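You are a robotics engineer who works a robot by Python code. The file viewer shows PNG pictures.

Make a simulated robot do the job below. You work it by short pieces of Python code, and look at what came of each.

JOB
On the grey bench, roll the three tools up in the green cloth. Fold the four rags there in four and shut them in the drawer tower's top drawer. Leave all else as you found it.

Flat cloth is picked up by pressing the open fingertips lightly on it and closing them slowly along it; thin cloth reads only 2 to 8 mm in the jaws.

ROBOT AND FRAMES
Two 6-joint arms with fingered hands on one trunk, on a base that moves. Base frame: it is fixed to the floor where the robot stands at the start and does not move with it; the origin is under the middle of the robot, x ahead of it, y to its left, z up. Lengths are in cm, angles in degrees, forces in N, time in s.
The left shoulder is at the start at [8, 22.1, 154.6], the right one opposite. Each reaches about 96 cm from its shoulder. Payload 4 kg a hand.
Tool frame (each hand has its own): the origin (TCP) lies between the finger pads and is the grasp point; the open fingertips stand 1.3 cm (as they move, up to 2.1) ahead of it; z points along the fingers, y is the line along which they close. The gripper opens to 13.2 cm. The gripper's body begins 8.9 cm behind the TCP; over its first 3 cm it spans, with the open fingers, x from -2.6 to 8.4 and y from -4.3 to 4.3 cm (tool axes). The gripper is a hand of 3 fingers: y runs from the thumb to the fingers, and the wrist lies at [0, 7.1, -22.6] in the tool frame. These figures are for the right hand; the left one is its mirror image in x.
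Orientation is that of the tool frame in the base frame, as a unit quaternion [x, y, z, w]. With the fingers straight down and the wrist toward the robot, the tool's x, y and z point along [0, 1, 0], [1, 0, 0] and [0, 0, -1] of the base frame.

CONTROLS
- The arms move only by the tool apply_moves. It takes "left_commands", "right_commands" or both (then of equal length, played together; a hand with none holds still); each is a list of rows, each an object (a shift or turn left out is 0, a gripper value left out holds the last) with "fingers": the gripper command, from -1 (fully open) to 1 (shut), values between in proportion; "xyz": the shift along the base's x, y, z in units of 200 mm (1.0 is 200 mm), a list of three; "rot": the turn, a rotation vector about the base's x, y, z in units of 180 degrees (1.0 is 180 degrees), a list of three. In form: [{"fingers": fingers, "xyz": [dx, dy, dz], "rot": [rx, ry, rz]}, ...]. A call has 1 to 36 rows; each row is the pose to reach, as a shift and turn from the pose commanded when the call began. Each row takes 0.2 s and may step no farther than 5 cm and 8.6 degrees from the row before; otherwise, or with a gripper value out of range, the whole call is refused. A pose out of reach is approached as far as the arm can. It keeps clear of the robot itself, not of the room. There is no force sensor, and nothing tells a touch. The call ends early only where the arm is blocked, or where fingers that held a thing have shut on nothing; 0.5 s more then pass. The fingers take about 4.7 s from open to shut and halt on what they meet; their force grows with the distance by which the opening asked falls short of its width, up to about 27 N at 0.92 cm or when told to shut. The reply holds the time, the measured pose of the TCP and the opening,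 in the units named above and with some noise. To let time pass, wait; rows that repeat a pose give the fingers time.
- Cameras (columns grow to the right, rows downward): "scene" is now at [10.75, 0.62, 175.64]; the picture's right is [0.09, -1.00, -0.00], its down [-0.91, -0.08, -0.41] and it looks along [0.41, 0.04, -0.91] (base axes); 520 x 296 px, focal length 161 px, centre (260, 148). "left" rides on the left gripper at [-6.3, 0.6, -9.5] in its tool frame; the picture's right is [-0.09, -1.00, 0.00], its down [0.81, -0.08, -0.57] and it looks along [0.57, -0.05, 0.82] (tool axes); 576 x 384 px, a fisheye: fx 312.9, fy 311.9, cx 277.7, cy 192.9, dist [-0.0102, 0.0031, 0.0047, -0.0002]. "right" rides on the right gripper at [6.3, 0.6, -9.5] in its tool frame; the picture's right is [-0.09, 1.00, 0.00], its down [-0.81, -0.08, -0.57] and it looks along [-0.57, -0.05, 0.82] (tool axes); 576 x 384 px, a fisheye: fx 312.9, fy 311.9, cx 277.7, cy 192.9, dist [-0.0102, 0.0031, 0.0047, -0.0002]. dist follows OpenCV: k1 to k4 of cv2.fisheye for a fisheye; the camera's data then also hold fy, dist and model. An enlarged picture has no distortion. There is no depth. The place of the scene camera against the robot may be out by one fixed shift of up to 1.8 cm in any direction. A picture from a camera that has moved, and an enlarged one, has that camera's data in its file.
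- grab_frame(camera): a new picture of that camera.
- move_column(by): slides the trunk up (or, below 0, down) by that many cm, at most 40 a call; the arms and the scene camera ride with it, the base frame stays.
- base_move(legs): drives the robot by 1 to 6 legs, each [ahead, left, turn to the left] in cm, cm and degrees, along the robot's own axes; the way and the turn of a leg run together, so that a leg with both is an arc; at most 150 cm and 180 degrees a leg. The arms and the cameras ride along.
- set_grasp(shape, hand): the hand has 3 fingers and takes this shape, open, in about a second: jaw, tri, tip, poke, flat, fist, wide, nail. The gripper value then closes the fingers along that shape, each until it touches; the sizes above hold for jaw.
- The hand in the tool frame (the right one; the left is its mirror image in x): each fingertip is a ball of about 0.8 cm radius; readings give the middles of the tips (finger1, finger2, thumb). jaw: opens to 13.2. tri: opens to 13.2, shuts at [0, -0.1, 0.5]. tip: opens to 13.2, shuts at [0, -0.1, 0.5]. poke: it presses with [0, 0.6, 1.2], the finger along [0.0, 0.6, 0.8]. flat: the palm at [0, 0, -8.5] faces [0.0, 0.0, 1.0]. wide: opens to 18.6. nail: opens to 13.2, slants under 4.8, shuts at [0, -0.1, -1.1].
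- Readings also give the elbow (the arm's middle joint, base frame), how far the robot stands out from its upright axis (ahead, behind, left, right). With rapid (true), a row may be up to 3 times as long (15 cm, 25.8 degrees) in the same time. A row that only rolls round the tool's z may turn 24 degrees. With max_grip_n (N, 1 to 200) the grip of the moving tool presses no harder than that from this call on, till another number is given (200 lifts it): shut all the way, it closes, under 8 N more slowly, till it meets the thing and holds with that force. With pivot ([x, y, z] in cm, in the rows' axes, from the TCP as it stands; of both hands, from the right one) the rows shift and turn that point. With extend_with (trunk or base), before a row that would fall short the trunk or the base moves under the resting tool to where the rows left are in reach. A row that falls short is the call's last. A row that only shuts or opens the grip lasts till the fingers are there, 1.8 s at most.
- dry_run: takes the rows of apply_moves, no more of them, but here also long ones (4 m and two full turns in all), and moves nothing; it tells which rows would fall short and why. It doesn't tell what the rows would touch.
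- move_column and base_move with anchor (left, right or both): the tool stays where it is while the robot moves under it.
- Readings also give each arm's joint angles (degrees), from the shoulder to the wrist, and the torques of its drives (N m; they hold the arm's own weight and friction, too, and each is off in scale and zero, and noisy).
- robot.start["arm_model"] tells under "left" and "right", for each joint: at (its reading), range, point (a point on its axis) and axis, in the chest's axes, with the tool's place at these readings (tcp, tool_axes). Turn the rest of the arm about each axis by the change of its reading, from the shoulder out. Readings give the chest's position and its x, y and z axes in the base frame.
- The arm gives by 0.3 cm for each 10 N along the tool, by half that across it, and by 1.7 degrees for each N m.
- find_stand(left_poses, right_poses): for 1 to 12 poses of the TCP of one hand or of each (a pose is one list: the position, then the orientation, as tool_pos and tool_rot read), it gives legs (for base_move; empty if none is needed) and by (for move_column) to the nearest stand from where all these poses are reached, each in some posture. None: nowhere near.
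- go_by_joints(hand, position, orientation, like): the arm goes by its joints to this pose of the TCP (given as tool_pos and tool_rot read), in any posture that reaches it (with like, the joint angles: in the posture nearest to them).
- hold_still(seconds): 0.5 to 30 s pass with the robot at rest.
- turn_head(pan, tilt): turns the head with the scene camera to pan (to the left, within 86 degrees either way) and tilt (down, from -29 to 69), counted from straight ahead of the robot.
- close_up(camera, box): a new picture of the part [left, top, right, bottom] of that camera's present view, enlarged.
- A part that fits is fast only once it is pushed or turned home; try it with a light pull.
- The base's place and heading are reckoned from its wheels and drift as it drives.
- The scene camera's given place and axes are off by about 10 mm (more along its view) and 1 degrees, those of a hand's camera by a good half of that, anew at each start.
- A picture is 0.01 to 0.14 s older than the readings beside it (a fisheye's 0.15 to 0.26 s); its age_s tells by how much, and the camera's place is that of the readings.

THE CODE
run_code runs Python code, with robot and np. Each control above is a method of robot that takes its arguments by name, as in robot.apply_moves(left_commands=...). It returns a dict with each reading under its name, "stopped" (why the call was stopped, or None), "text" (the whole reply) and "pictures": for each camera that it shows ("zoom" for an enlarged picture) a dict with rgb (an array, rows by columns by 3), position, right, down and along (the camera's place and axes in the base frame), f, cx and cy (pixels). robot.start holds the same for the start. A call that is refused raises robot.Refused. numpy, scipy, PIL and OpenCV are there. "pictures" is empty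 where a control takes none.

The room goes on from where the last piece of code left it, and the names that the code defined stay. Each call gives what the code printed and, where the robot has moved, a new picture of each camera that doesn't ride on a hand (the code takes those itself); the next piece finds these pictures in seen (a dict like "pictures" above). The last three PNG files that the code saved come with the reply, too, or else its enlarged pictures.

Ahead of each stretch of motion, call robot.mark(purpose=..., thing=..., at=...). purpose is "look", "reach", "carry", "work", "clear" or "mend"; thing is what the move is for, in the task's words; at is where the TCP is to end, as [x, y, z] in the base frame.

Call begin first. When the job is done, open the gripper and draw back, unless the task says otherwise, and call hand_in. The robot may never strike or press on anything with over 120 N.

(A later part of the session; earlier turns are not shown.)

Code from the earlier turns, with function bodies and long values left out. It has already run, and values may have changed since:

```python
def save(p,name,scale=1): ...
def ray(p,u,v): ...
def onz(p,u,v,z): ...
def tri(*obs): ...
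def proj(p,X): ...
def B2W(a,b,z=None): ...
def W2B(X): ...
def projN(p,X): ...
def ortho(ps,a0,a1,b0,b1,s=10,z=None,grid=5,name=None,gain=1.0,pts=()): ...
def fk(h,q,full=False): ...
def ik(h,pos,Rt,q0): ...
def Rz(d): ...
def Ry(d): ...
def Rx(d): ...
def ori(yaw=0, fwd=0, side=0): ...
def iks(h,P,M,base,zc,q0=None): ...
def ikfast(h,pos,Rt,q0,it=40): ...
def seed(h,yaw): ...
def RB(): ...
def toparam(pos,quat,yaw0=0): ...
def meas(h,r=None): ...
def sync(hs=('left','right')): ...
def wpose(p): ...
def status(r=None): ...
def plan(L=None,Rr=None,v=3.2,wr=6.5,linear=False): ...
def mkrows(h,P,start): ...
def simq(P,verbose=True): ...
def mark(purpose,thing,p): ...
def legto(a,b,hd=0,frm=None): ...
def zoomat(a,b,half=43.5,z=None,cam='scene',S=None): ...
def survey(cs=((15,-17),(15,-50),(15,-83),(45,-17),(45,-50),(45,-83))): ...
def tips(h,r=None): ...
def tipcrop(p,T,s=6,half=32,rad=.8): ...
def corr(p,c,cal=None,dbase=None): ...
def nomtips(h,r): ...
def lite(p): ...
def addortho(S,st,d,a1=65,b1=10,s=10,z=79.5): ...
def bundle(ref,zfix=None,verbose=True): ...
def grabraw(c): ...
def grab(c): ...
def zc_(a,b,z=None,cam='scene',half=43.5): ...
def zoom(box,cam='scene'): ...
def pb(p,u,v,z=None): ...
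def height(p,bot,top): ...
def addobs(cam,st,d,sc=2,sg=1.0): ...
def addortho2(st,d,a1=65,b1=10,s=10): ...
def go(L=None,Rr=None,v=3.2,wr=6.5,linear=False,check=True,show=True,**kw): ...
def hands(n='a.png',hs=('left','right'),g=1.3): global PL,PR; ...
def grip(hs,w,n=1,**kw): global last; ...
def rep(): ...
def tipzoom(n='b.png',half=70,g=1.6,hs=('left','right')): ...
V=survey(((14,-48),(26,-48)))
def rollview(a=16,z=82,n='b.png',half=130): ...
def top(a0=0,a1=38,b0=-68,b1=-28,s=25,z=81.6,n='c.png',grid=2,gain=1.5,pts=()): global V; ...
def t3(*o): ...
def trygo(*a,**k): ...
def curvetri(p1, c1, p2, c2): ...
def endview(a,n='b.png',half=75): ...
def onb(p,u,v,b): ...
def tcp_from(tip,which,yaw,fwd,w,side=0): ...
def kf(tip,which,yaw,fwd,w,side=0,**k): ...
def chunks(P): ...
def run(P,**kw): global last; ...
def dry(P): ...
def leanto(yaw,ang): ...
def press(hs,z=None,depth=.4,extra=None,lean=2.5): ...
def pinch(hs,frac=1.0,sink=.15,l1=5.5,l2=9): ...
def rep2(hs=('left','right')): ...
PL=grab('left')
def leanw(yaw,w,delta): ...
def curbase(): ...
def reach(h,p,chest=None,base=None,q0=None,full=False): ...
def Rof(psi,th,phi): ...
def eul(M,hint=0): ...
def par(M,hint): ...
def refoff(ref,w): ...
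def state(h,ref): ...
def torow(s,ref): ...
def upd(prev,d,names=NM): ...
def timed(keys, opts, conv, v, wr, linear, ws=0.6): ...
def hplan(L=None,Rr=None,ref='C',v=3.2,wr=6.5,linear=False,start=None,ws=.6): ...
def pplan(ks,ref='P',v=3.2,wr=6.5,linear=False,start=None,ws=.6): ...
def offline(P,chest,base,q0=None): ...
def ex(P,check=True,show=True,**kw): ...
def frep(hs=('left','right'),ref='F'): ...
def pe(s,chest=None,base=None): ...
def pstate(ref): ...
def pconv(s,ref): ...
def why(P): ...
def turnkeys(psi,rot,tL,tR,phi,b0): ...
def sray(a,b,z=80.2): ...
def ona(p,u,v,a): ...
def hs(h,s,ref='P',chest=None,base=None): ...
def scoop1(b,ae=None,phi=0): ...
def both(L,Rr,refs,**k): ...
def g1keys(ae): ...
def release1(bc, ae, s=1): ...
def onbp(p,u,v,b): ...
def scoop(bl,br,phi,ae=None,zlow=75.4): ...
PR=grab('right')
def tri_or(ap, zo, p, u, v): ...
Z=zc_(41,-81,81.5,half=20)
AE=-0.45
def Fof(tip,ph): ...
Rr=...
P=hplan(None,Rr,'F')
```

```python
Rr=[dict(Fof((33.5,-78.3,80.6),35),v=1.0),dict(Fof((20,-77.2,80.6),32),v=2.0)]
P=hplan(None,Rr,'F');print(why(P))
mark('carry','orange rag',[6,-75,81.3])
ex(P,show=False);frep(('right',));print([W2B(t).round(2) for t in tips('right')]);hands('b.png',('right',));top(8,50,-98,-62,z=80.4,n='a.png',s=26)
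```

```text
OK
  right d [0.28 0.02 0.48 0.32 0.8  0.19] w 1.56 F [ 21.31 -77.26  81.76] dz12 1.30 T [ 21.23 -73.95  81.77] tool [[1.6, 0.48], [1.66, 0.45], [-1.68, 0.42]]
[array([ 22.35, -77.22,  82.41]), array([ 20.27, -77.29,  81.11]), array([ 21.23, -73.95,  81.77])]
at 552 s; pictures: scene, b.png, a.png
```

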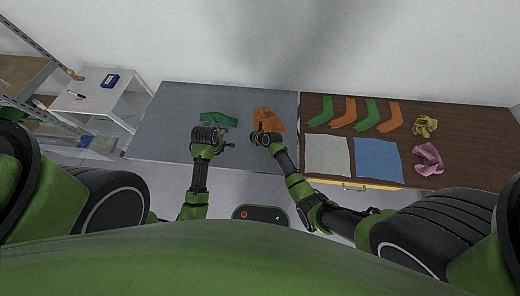

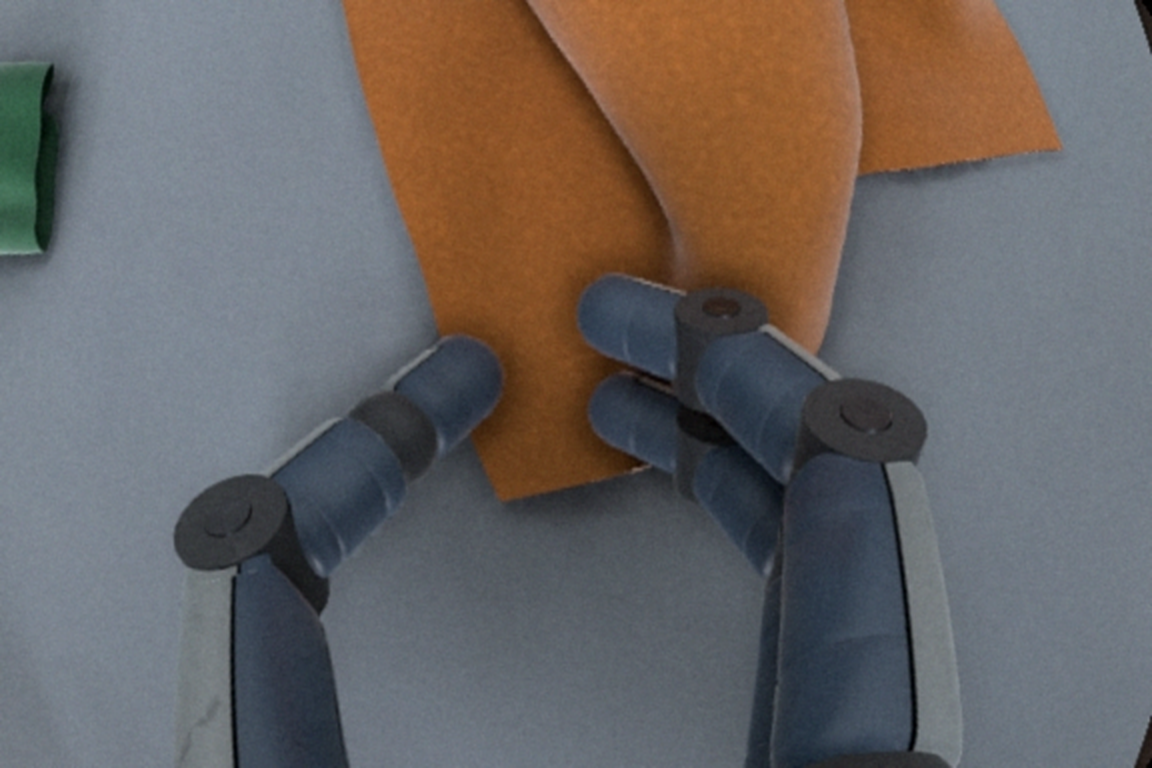

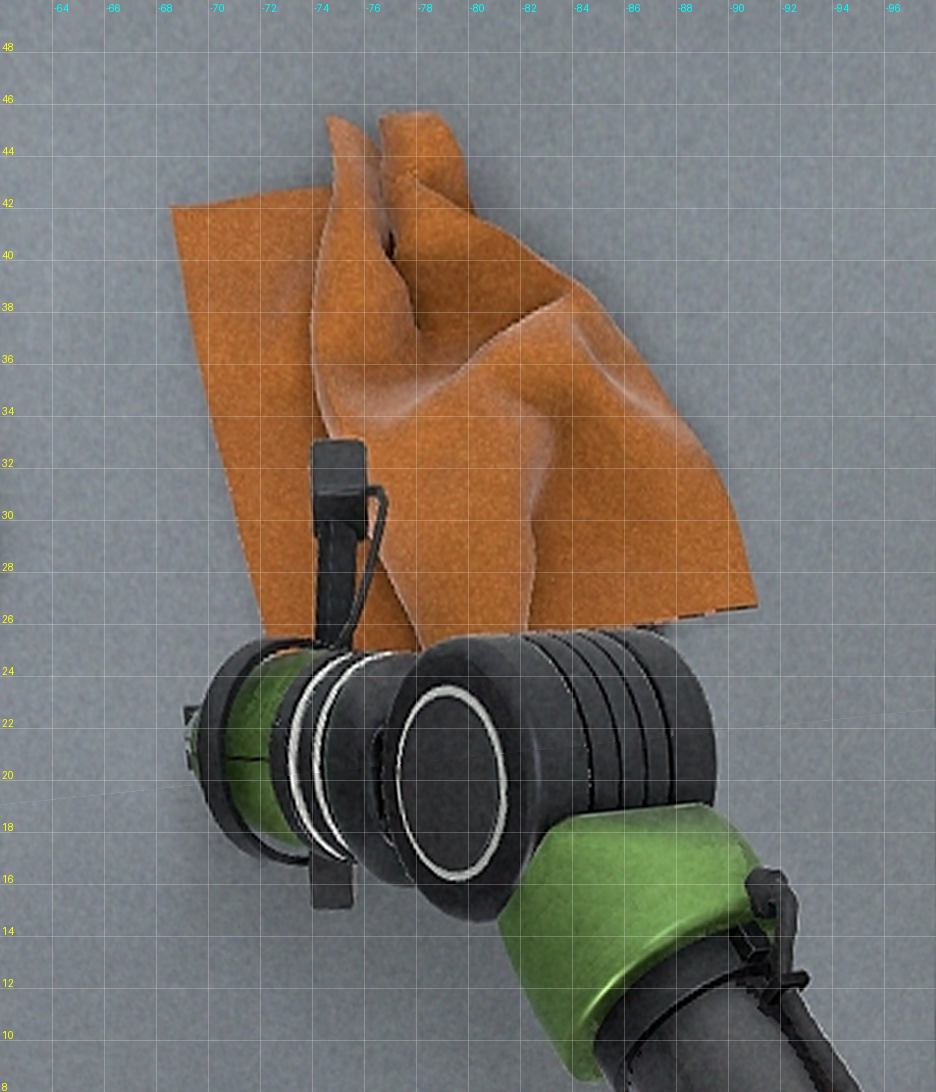

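```python
Rr=[dict(Fof((17.5,-76.5,80.65),31),v=1.2),dict(Fof((AE+4.6,-72.3,80.65),26),v=1.9)]
P=hplan(None,Rr,'F');print(why(P));simq(P)
ex(P,show=False);frep(('right',));print([W2B(t).round(2) for t in tips('right')]);hands('b.png');top(-6,36,-98,-60,z=80.4,n='a.png',s=26)
```

```text
OK
right rows 11 ik err 0.02 min [-47.  -6.  78.  16. -44.  92.] max [-29.   6.  93.  32. -43. 120.] end [-47.  -6.  93.  16. -43. 120.]
  right d [0.25 0.06 0.45 0.3  0.59 0.17] w 1.53 F [  5.49 -72.32  81.67] dz12 1.07 T [  5.42 -69.01  81.69] tool [[1.6, 0.48], [1.66, 0.45], [-1.68, 0.42]]
[array([  6.59, -72.28,  82.2 ]), array([  4.39, -72.35,  81.13]), array([  5.42, -69.01,  81.69])]
at 554 s; pictures: scene, b.png, a.png
```

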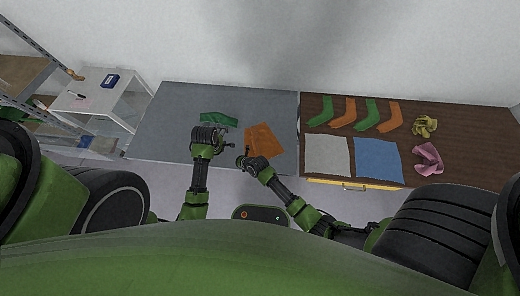

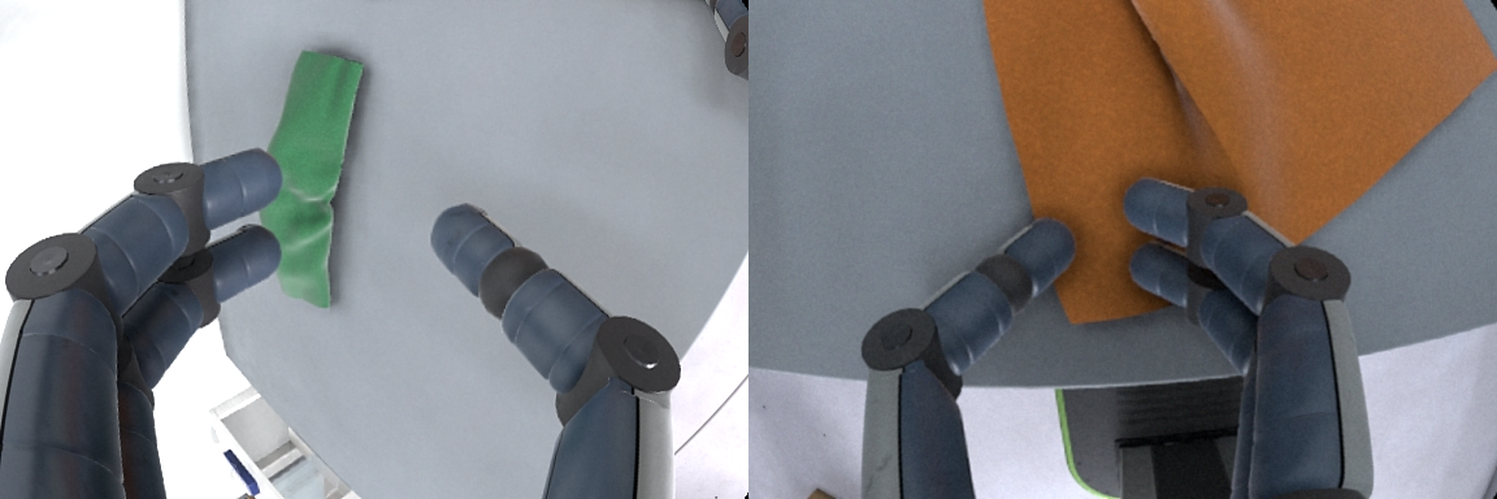

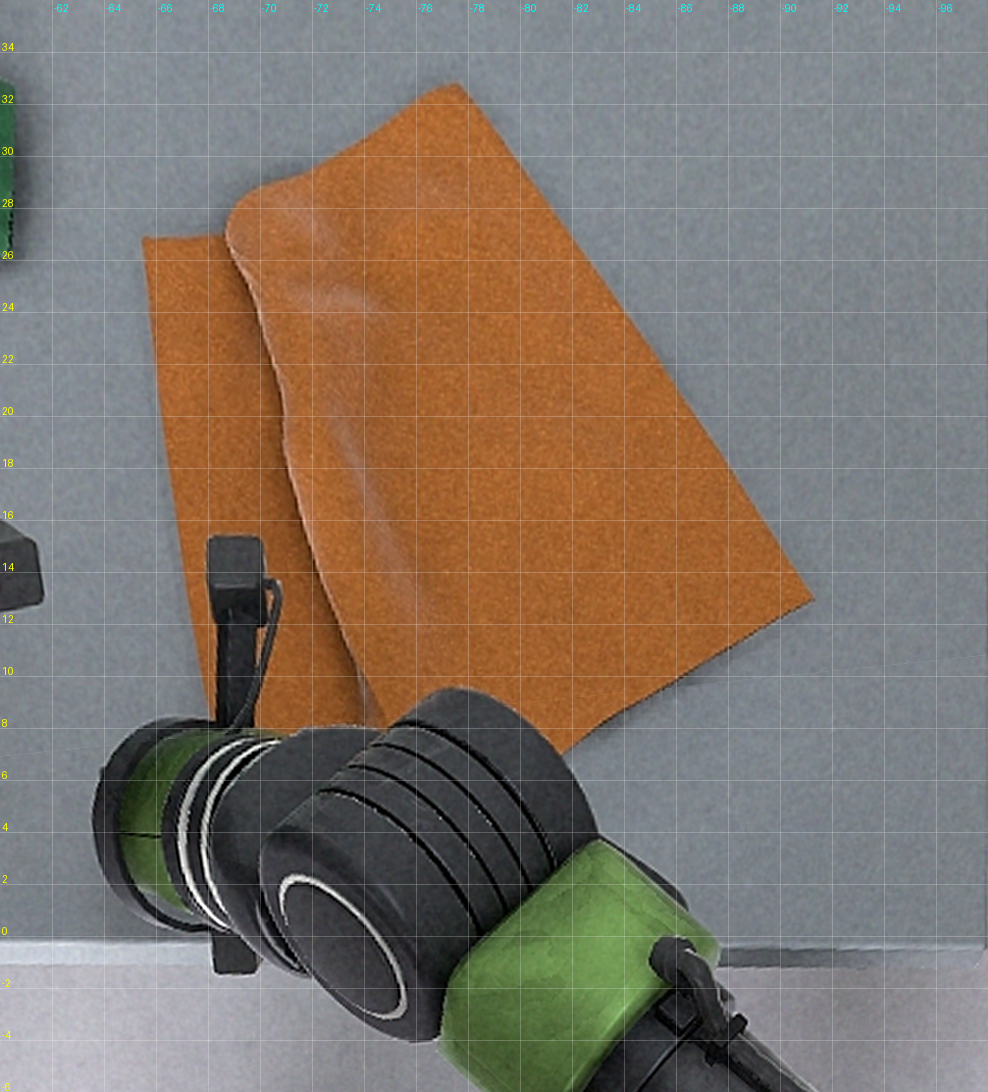

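```python
print(pb(PR,(1073-749)/1.3,323/1.3,80.4).round(1),pb(PR,(1032-749)/1.3,215/1.3,80.4).round(1),pb(PR,(1165-749)/1.3,310/1.3,80.4).round(1),pb(PR,(1296-749)/1.3,245/1.3,80.4).round(1))
bb=curbase();b0=bb[1]+7.7;bc=-82.5
s0=[AE+.7,-80.5,81.9,0,62,0,0,20,0,0,0]
ks=[dict(a=1.5,z=85),dict(a=5.5,z=96),dict(a=7.9,z=101),dict(a=10.9,b=b0-6,z=104.7,psi=-12,th=64),dict(a=14.9,b=b0,psi=-45,th=59,tw=8),dict(a=13.9,b=b0+2,psi=-67,th=47,tw=30),dict(a=10.2,b=b0,psi=-90,th=42,tw=35),
dict(a=AE+8.4,b=b0-1.6,z=103.4),dict(b=b0-5,z=101.2),dict(a=AE+8.6,b=b0-15.7,z=91.5,th=38,tw=25),dict(b=b0-7.5,z=82,th=33,tw=14)]
P=pplan(ks,start=s0);offline(P,152.05,bb)
s0=[AE-.8,bc,81.3,0,62,29,0,7.7,0,0,0]
P=pplan([dict(a=AE-3.5,z=83.2,th=56),dict(a=AE-9.0,z=89.2,th=46),dict(a=AE-5.1,z=90.8,th=39),dict(a=AE+.3,z=89.2,th=28),dict(a=AE+4,z=86.4,th=16),dict(a=AE+7,z=82.7,th=5)],start=s0);offline(P,152.05,bb)
```

```text
[  2.5 -69.1  80.4] [  6.4 -68.   80.4] [  2.7 -72.4  80.4] [  4.7 -77.4  80.4]
  left 39 err 0.0@0 min [ -46.  -28.   53.  -19. -105.  -87.] max [ 10.  20. 126.  22. -54.  56.] maxstep 12.0
  right 39 err 0.0@0 min [ -53.  -28.   82.  -22. -114.   33.] max [-32.  14. 125.  12. -54. 144.] maxstep 8.0
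  left 13 err 0.0@6 min [ -46.  -37.   68.   13. -107.    2.] max [-13.   7. 116.  31. -39.  20.] maxstep 12.0
  right 13 err 0.0@6 min [ -29.  -41.   70.   20. -110.  -13.] max [ -7.   6. 117.  28. -42.   2.] maxstep 12.0
at 554 s; pictures: none, as the robot has not moved
```

```python
mark('reach','orange rag',[14.5,-87.3,81.3])
last=robot.move_column(by=7);sync();print(state('left','F'),state('right','F'))
L=[dict(a=8,b=-63,z=97,psi=3,th=45,phi=0,w=7.5),dict(a=5.4,b=-69.8,z=89,psi=6,w=10),dict(a=5.8,b=-70.8,z=83,v=2.2),dict(z=80.55,v=.8)]
Rr=[dict(a=12.5,b=-83.5,z=88.5,phi=28),dict(Fof((14.4,-87.1,85.5),30)),dict(Fof((14.5,-87.3,82.6),30)),dict(Fof((14.5,-87.3,80.65),30))]
P=hplan(L,Rr,'F');print(why(P));simq(P)
print([tuple((r[:3]+ori(*r[3:6])@refoff('T',r[6])).round(1).tolist()) for r in P['left']])
ex(P,show=False);frep();hands('b.png');top(-6,36,-98,-60,z=80.4,n='a.png',s=26)
```

```text
[ 13.74 -58.82 103.48  -1.9   45.9   -0.21   4.  ] [  5.25 -72.35  88.06 -89.97  -0.18  25.99   1.5 ]
OK
left rows 18 ik err 0.02 min [ -38.  -25.   82.   -4. -102.    0.] max [ -2. -16. 124.   0. -63.  45.] end [-38. -16.  82.  -4. -63.  45.]
right rows 18 ik err 0.02 min [-42.  -9.  77.  21. -52.  70.] max [-16.  -4.  96.  47. -44. 113.] end [-16.  -4.  77.  47. -44.  70.]
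[(8.1, -59.2, 98.2), (6.6, -59.8, 96.8), (5.1, -60.5, 95.3), (3.8, -61.4, 93.8), (2.5, -62.3, 92.2), (1.4, -63.3, 90.6), (0.3, -64.7, 88.8), (-0.8, -66.4, 86.8), (-1.9, -68.2, 84.7), (-2.6, -69.7, 82.7), (-2.9, -70.7, 80.8), (-2.8, -71.2, 78.7), (-2.6, -71.5, 76.4), (-2.5, -71.7, 74.8), (-2.5, -71.7, 73.9), (-2.5, -71.7, 73.1), (-2.5, -71.7, 72.5), (-2.5, -71.7, 72.3)]
  left d [-0.09 -0.07  0.17  0.04  0.25 -0.15] w 10.21 F [  5.85 -70.84  80.91] dz12 -0.05 T [ -2.48 -71.8   72.42] tool [[6.0, 0.5], [6.06, 0.48], [-5.9, 0.51]]
  right d [ 0.01 -0.09  0.38 -0.12  0.16 -0.2 ] w 1.56 F [ 15.56 -87.41  81.66] dz12 1.23 T [ 15.49 -84.16  81.69] tool [[1.6, 0.48], [1.54, 0.49], [-1.68, 0.42]]
at 560 s; pictures: scene, b.png, a.png
```

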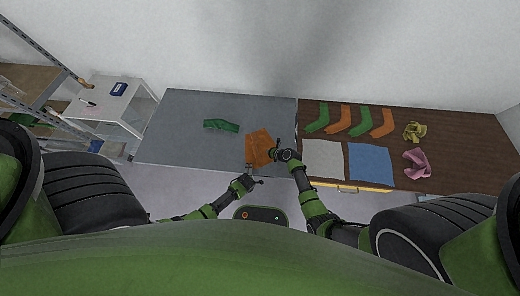

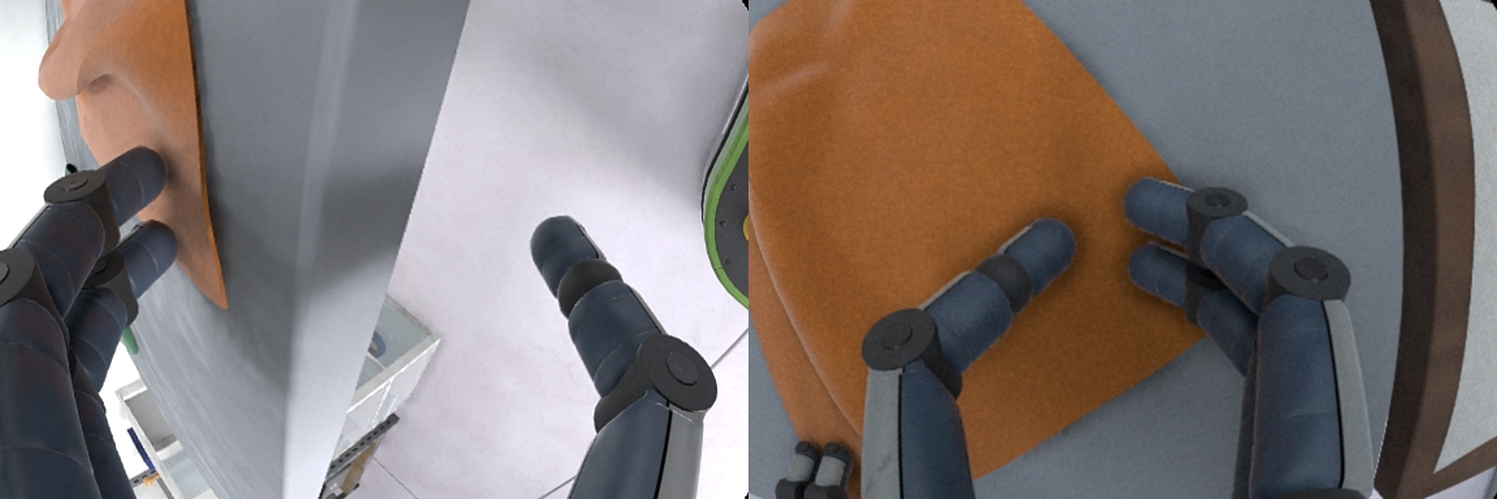

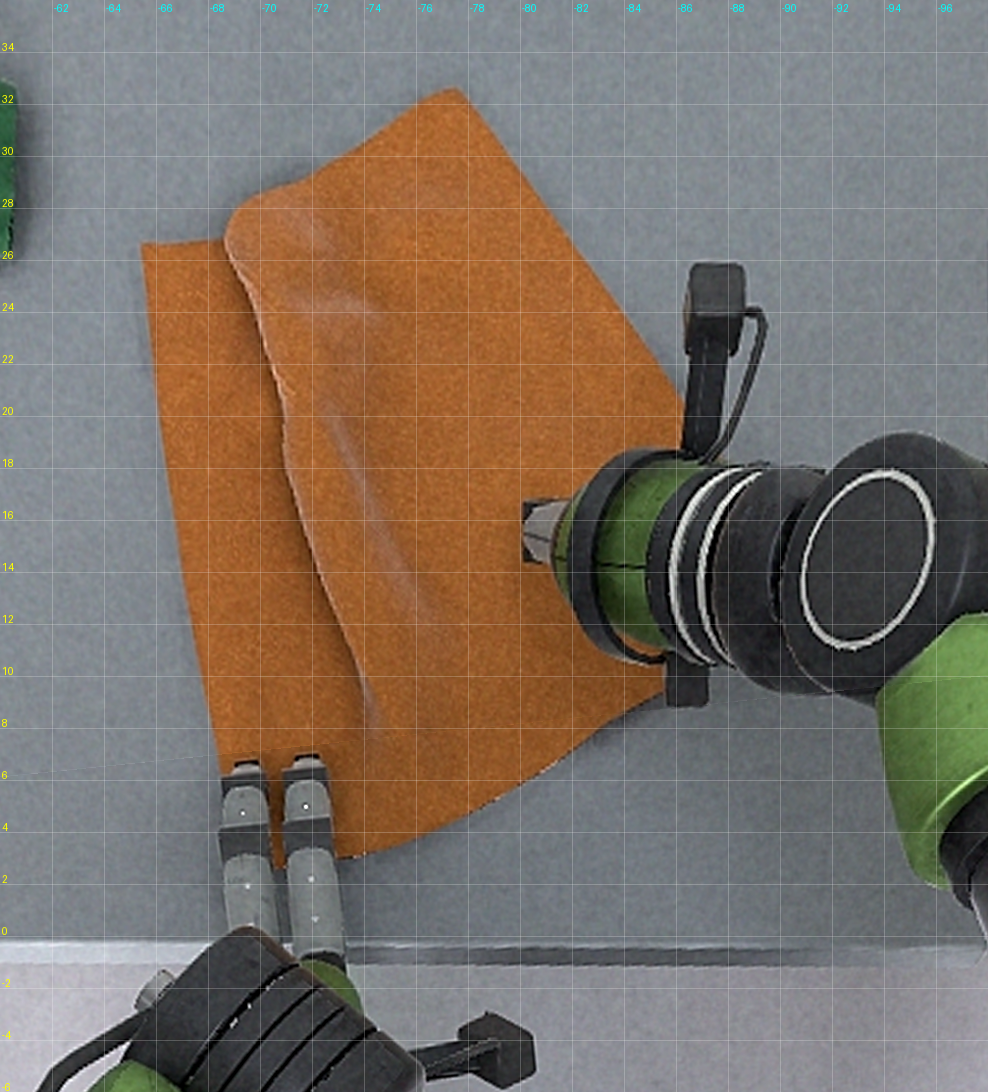

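```python
L=[dict(a=5.3,b=-70.8,z=80.55,psi=5,th=46.5,w=9.5,v=1.0),dict(a=3.2,b=-70.7,psi=2,th=52,w=7.8,v=1.2),dict(a=AE+.65,b=-70.6,psi=0,th=60,w=5.3,v=1.1)]
Rr=[dict(Fof((11.6,-88.7,80.65),30),v=1.1),dict(Fof((5.8,-90.5,80.65),28),v=1.6),dict(Fof((AE+.85,-91.0,80.7),26),v=1.3)]
for l,r in zip(L,Rr): l['v']=r['v']
P=hplan(L,Rr,'F');print(why(P));simq(P)
mark('work','orange rag',[AE+.65,-80.8,80.6])
ex(P,show=False);frep();hands('b.png');top(-8,34,-98,-60,z=80.4,n='a.png',s=26)
```

```text
OK
left rows 12 ik err 0.01 min [-51. -23.  82. -21. -62.  45.] max [-38. -16.  83.  -4. -48.  63.] end [-51. -23.  82. -21. -48.  63.]
right rows 12 ik err 0.02 min [-17. -23.  79.  46. -47.  69.] max [-15.  -5.  95.  47. -45.  72.] end [-17. -23.  95.  46. -46.  72.]
  left d [-0.07 -0.05  0.16 -0.51 -0.09 -0.48] w 5.43 F [  0.18 -70.66  80.9 ] dz12 -0.16 T [ -3.39 -70.62  74.82] tool [[3.57, 0.48], [3.72, 0.41], [-3.41, 0.4]]
  right d [ 0.11 -0.01  0.39 -0.09  0.52 -0.46] w 1.57 F [  1.59 -91.09  81.65] dz12 1.09 T [  1.53 -87.78  81.67] tool [[1.6, 0.48], [1.65, 0.48], [-1.68, 0.42]]
at 563 s; pictures: scene, b.png, a.png
```

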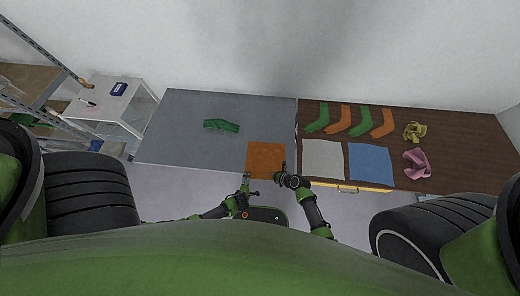

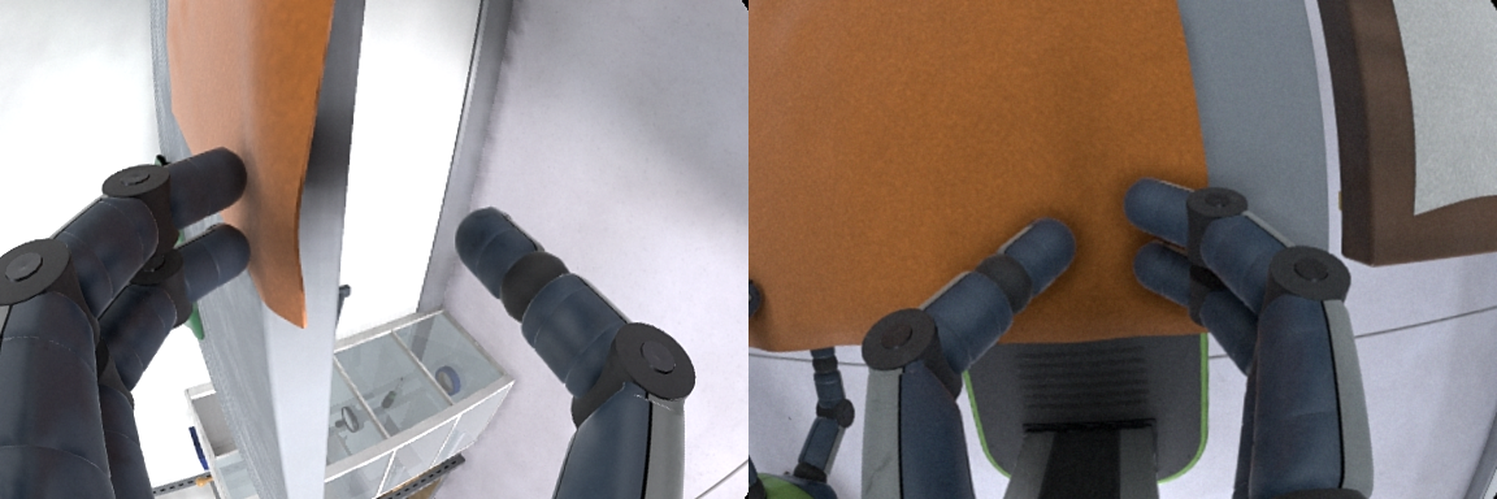

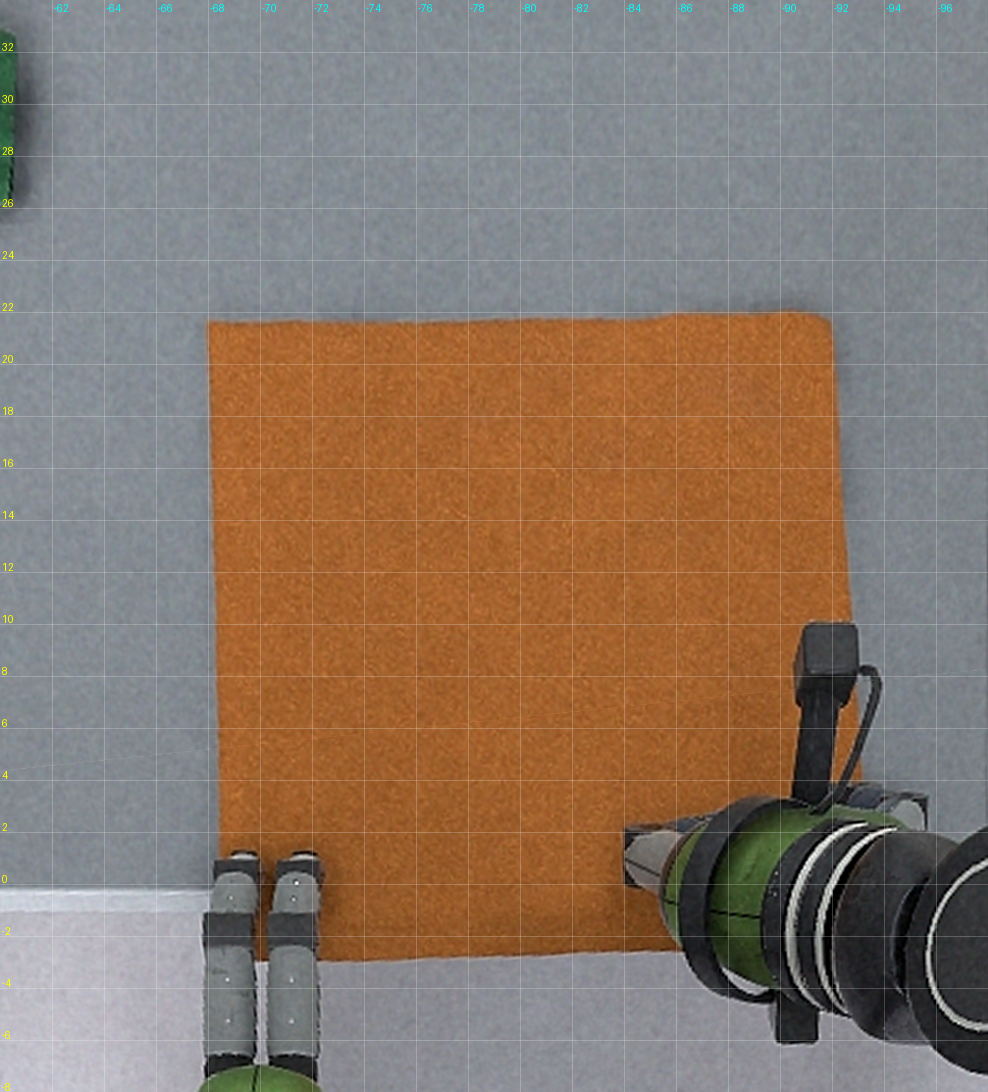

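```python
print(state('right','T'))
Rr=[dict(da=-.45,v=.6),dict(a=0,b=-88.3,z=85.5,psi=-78,th=9,phi=22,w=2.5),dict(a=AE-4.8,b=-90.3,z=83.5,psi=-25,th=45,phi=5,w=4.5),dict(a=AE-4.4,b=-91.1,z=76.8,psi=0,th=60,phi=0,w=5.3,v=2.2)]
K=g1keys(AE)
A=hplan(None,Rr,'T');n0=len(A['right'])
sL=state('left','T')
hold=[dict(a=sL[0])]*len(Rr)
P=hplan(hold+K,[dict(k,v=k.get('v',3.2)) for k in Rr]+[dict(k,v=1.5) for k in K],'T');print(why(P),len(P['left']));simq(P)
print([tuple((r[:3]+ori(*r[3:6])@refoff('F',r[6])).round(1).tolist()) for r in P['right']])
```

```text
[  1.43 -87.8   81.33 -89.97  -0.18  26.     1.5 ]
OK 33
left rows 33 ik err 0.02 min [-51. -26.  82. -22. -53.  57.] max [-47. -23.  92. -20. -48.  63.] end [-48. -26.  91. -21. -52.  58.]
right rows 33 ik err 0.02 min [-53. -28.  84. -22. -78.  56.] max [-17. -23. 108.  46. -45.  76.] end [-46. -27.  91. -20. -51.  57.]
[(1.0, -91.0, 81.2), (0.8, -91.3, 82.4), (0.8, -91.9, 84.7), (0.9, -92.4, 86.1), (0.8, -92.7, 86.3), (0.7, -92.9, 86.6), (0.4, -93.0, 86.9), (0.1, -93.1, 87.1), (-0.2, -93.1, 87.3), (-0.5, -93.0, 87.5), (-0.8, -92.8, 87.6), (-1.0, -92.6, 87.7), (-1.2, -92.4, 87.8), (-1.2, -92.2, 87.8), (-1.2, -91.9, 87.4), (-1.2, -91.6, 86.3), (-1.2, -91.3, 85.0), (-1.3, -91.2, 83.7), (-1.3, -91.1, 82.8), (-0.4, -91.1, 82.0), (0.5, -91.1, 81.3), (0.8, -91.1, 81.1), (0.9, -91.1, 81.2), (0.8, -91.1, 81.4), (0.6, -91.1, 82.1), (0.3, -91.1, 83.0), (0.6, -91.1, 83.7), (1.2, -91.1, 83.5), (1.0, -91.1, 83.2), (0.9, -91.1, 83.0), (0.7, -91.1, 82.8), (0.7, -91.1, 82.6), (0.6, -91.1, 82.6)]
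at 563 s; pictures: scene
```

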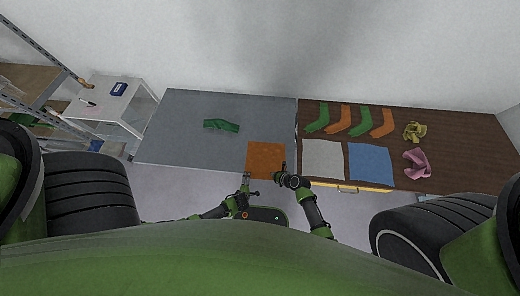

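```python
KR=[dict(k,v=1.5) for k in K];KR[0]['z']=76.45;KR[1]['z']=77.75
P=hplan(hold+K,[dict(k,v=k.get('v',3.2)) for k in Rr]+KR,'T')
mark('reach','orange rag',[AE+.6,-80.8,81.8])
ex(P,show=False);grip(['left'],0,n=2);frep();hands('b.png');top(-8,34,-98,-60,z=80.4,n='a.png',s=26)
```

```text
[('left', 0.0, [[-1.23, 0.42, 0.61], [1.22, 0.24, 0.61], [-0.01, -0.38, 0.44]])] None
  left d [-0.09 -0.01  0.14 -0.37 -0.24 -0.04] w 0.0 F [  0.42 -70.62  82.22] dz12 0.15 T [ -0.07 -70.62  81.68] tool [[0.42, 0.61], [0.24, 0.61], [-0.38, 0.44]]
  right d [-0.04 -0.04  0.2   0.4  -0.02  0.59] w 0.59 F [  0.19 -91.12  82.65] dz12 -0.00 T [ -0.38 -91.14  81.93] tool [[0.51, 0.18], [0.53, 0.19], [-0.39, 0.02]]
at 571 s; pictures: scene, b.png, a.png
```

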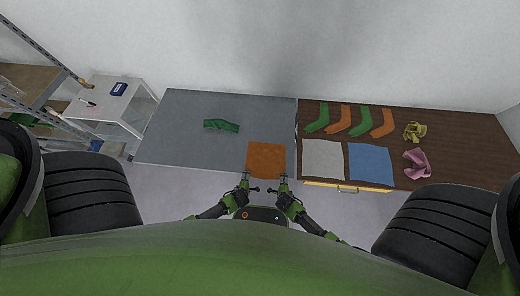

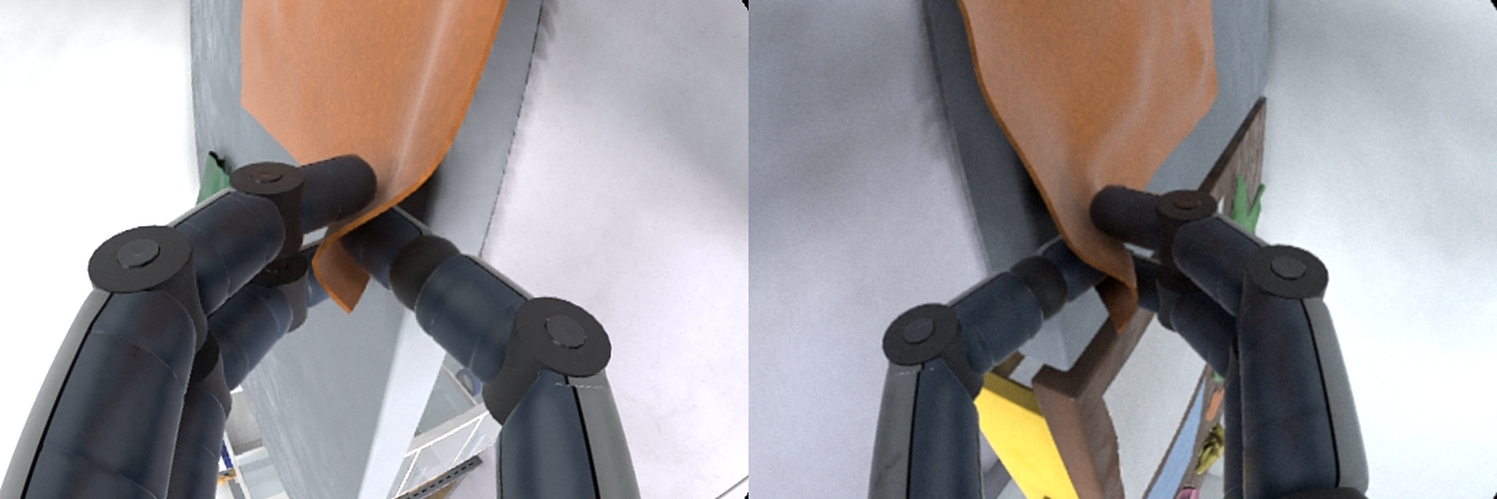

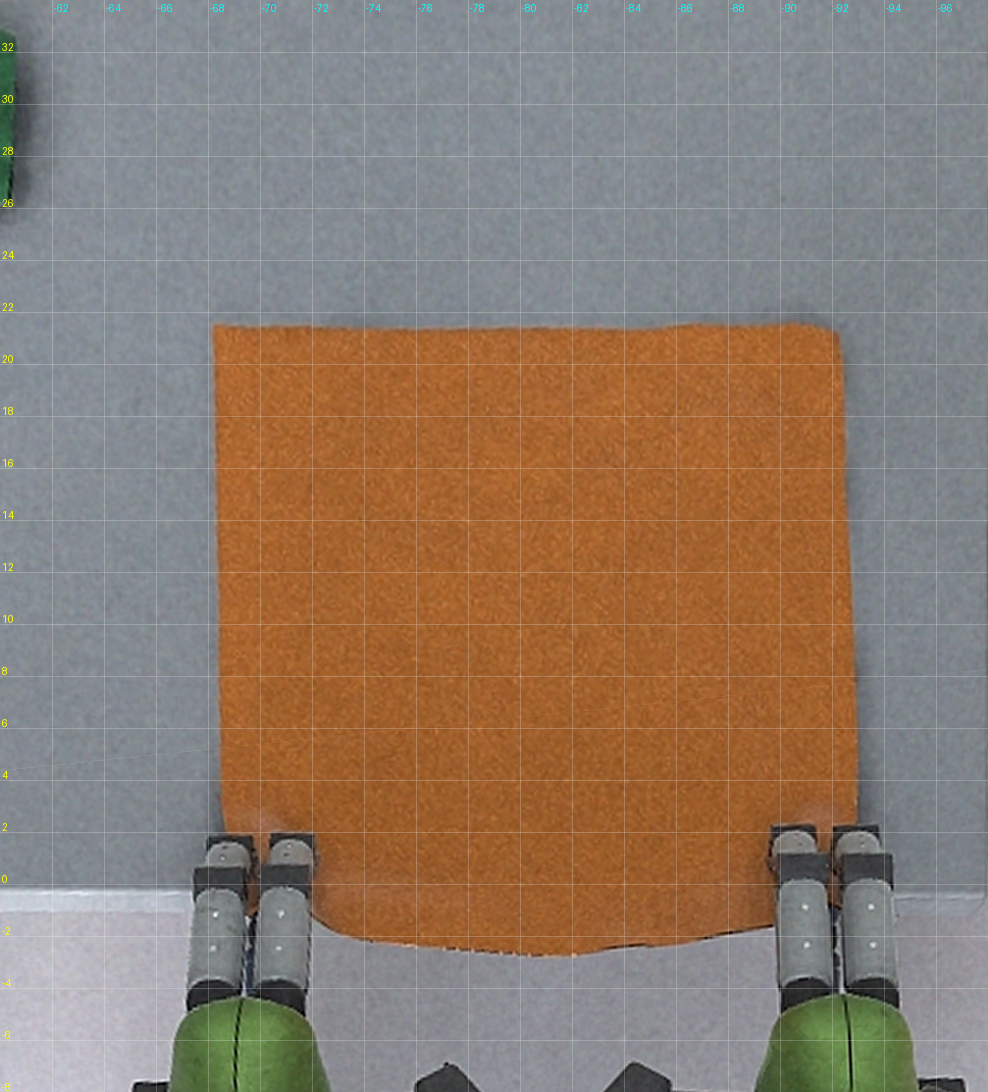

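```python
print(pstate('P'));b0=-72.4
ks=[dict(a=1.0,z=85,d=20.1,v=1.4),dict(a=5.5,b=-80.5,z=96,th=62,v=2.4)]
P=pplan(ks);print(why(P))
mark('work','orange rag',[10.2,b0,104.7])
ex(P,show=False);frep();hands('b.png')
ks=[dict(a=7.9,b=-80.2,z=101),dict(a=10.9,b=b0-6,z=104.7,psi=-12,th=64),dict(a=14.7,b=b0,psi=-45,th=59,tw=8),dict(a=13.6,b=b0+2,psi=-67,th=47,tw=30),dict(a=10.0,b=b0,psi=-90,th=42,tw=35)]
Q=pplan(ks);print(why(Q));simq(Q)
```

```text
[  0.22 -80.85  81.87  -0.    62.     0.     0.    20.5    0.     0.
   0.  ]
OK
  left d [-0.06 -0.    0.05  0.4  -0.02  0.59] w 0.0 F [  5.74 -70.46  96.26] dz12 0.15 T [  5.25 -70.46  95.72] tool [[0.42, 0.61], [0.24, 0.61], [-0.38, 0.44]]
  right d [-0.11 -0.07  0.16  0.05 -0.07  0.  ] w 0.58 F [  5.4  -90.6   96.74] dz12 -0.01 T [  4.83 -90.62  96.02] tool [[0.51, 0.18], [0.53, 0.19], [-0.39, 0.02]]
OK
left rows 20 ik err 0.00 min [ -34.  -26.   89.  -12. -105.  -87.] max [ 10.  16. 126.  22. -77.  35.] end [   2.   16.   89.   20. -105.  -87.]
right rows 20 ik err 0.00 min [ -53.  -26.  101.  -22. -114.   33.] max [-33.  14. 125.  11. -77. 144.] end [ -50.   11.  106.   10. -105.  144.]
at 574 s; pictures: scene, b.png
```

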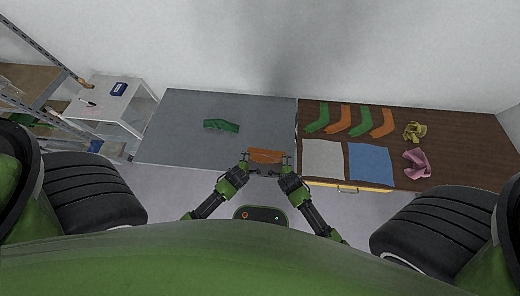

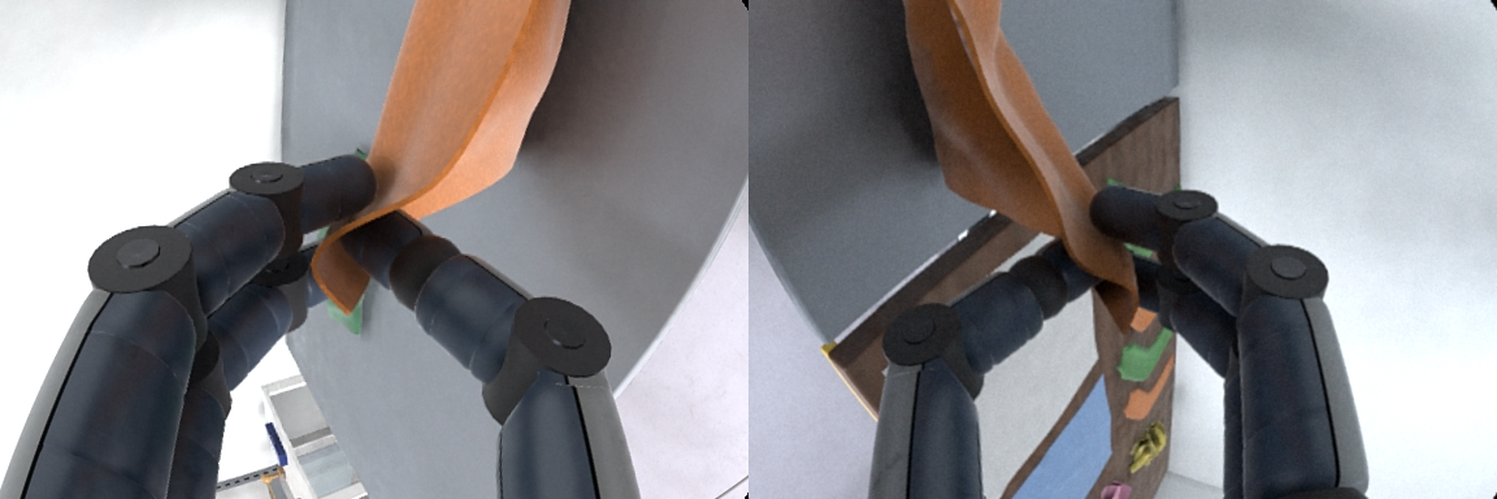

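```python
ex(Q,show=False);frep();hands('b.png');top(-10,36,-100,-55,z=82,n='a.png',s=25)
```

```text
left d [-0.06 -0.09  0.06  0.09 -0.08 -0.1 ] w 0.0 F [ 19.92 -72.56 104.88] dz12 0.04 T [ 20.07 -72.29 104.51] tool [[0.08, 0.32], [0.2, 0.59], [-0.31, 0.41]]
  right d [-0.04 -0.05  0.13 -0.05  0.01 -0.29] w 0.43 F [ -0.12 -72.84 105.19] dz12 -0.10 T [ -0.18 -72.1  105.05] tool [[0.59, 0.38], [0.41, 0.19], [-0.23, 0.1]]
at 580 s; pictures: scene, b.png, a.png
```

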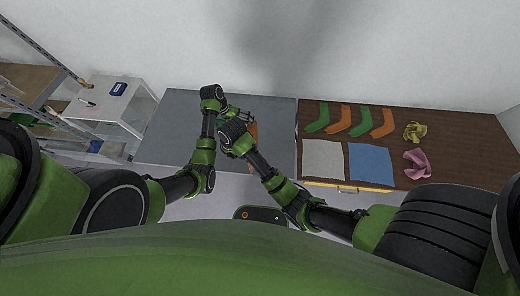

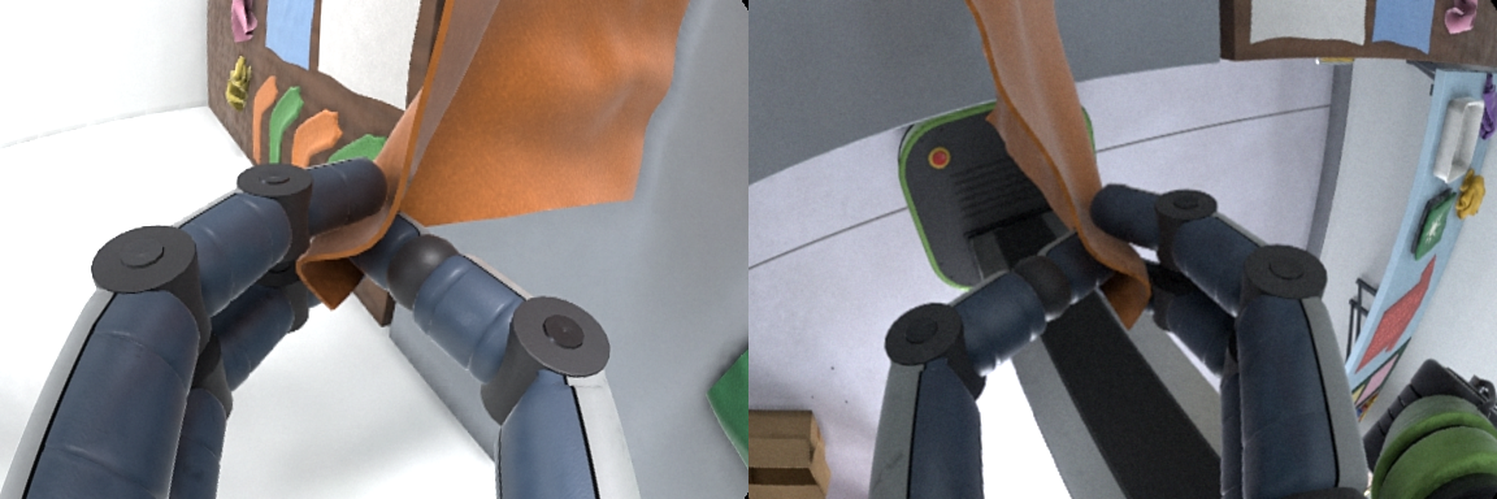

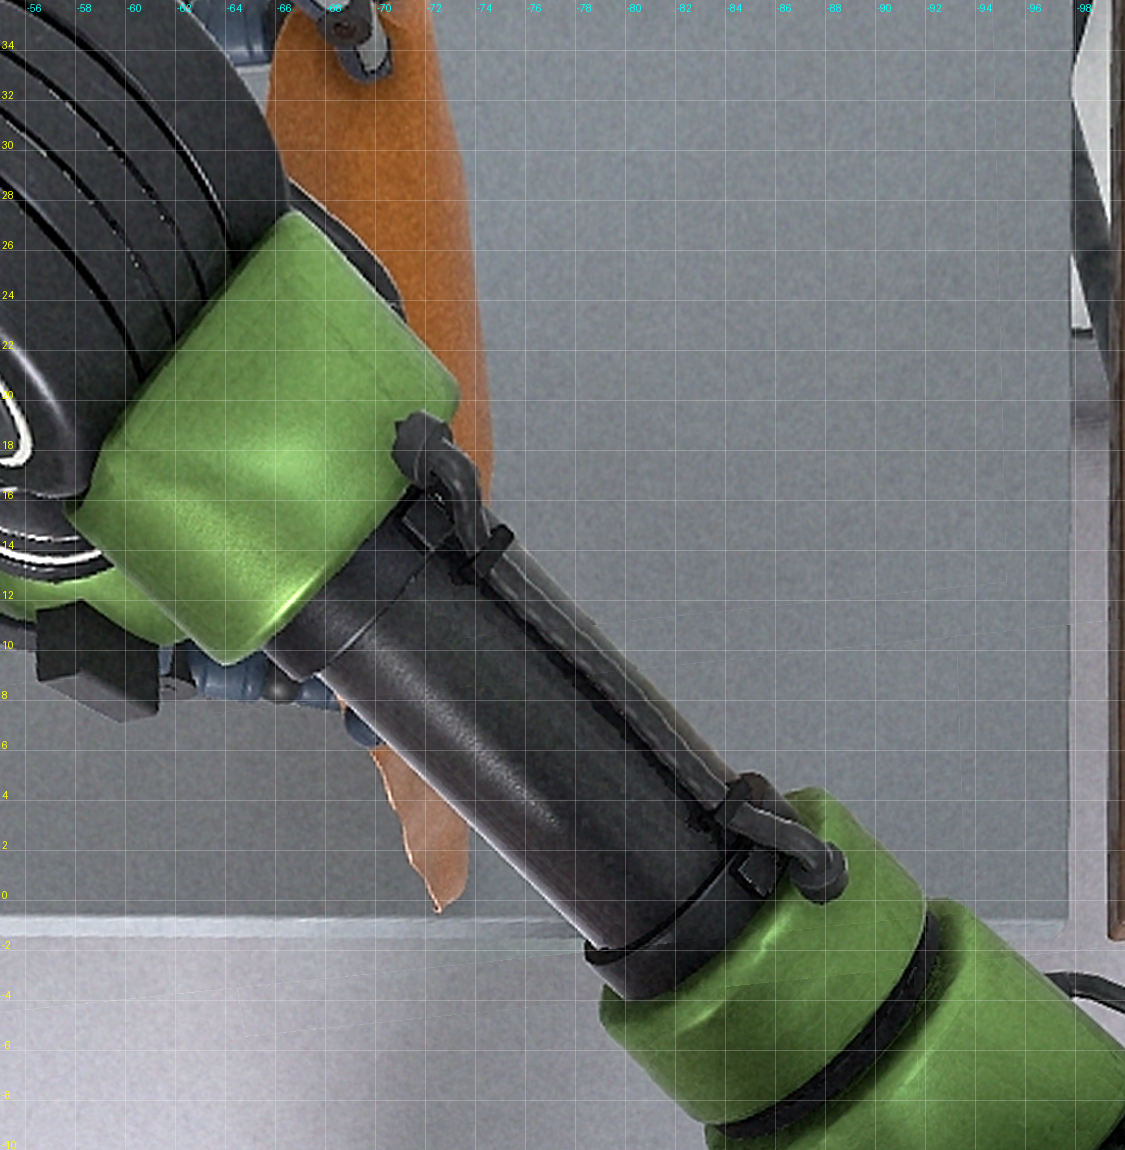

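```python
Z=zc_(1,-72.5,83,half=12);save(np.clip(Z['rgb']*1.3,0,255),'a.png',2)
save(np.clip(PL['rgb']*1.2,0,255),'b.png',2)
ZR=robot.close_up(camera='right',box=[130,20,300,170])['pictures']['zoom'];save(np.clip(ZR['rgb']*1.5,0,255),'c.png',1.6)
S=V[0];C=W2B(S['position'])
print(tri_or((-0.5,-72.5),82,PR,(987-749)/1.3,118/1.3))
for z in (81,82,83,84): print(z,pb(PL,634/1.3,198/1.3,z).round(1))
```

```text
(array([ -0.7, -72.3,  82.5]), 0.49)
81 [ 23.4 -73.6  81. ]
82 [ 23.  -73.3  82. ]
83 [ 22.7 -73.   83. ]
84 [ 22.4 -72.7  84. ]
at 580 s; pictures: a.png, b.png, c.png
```

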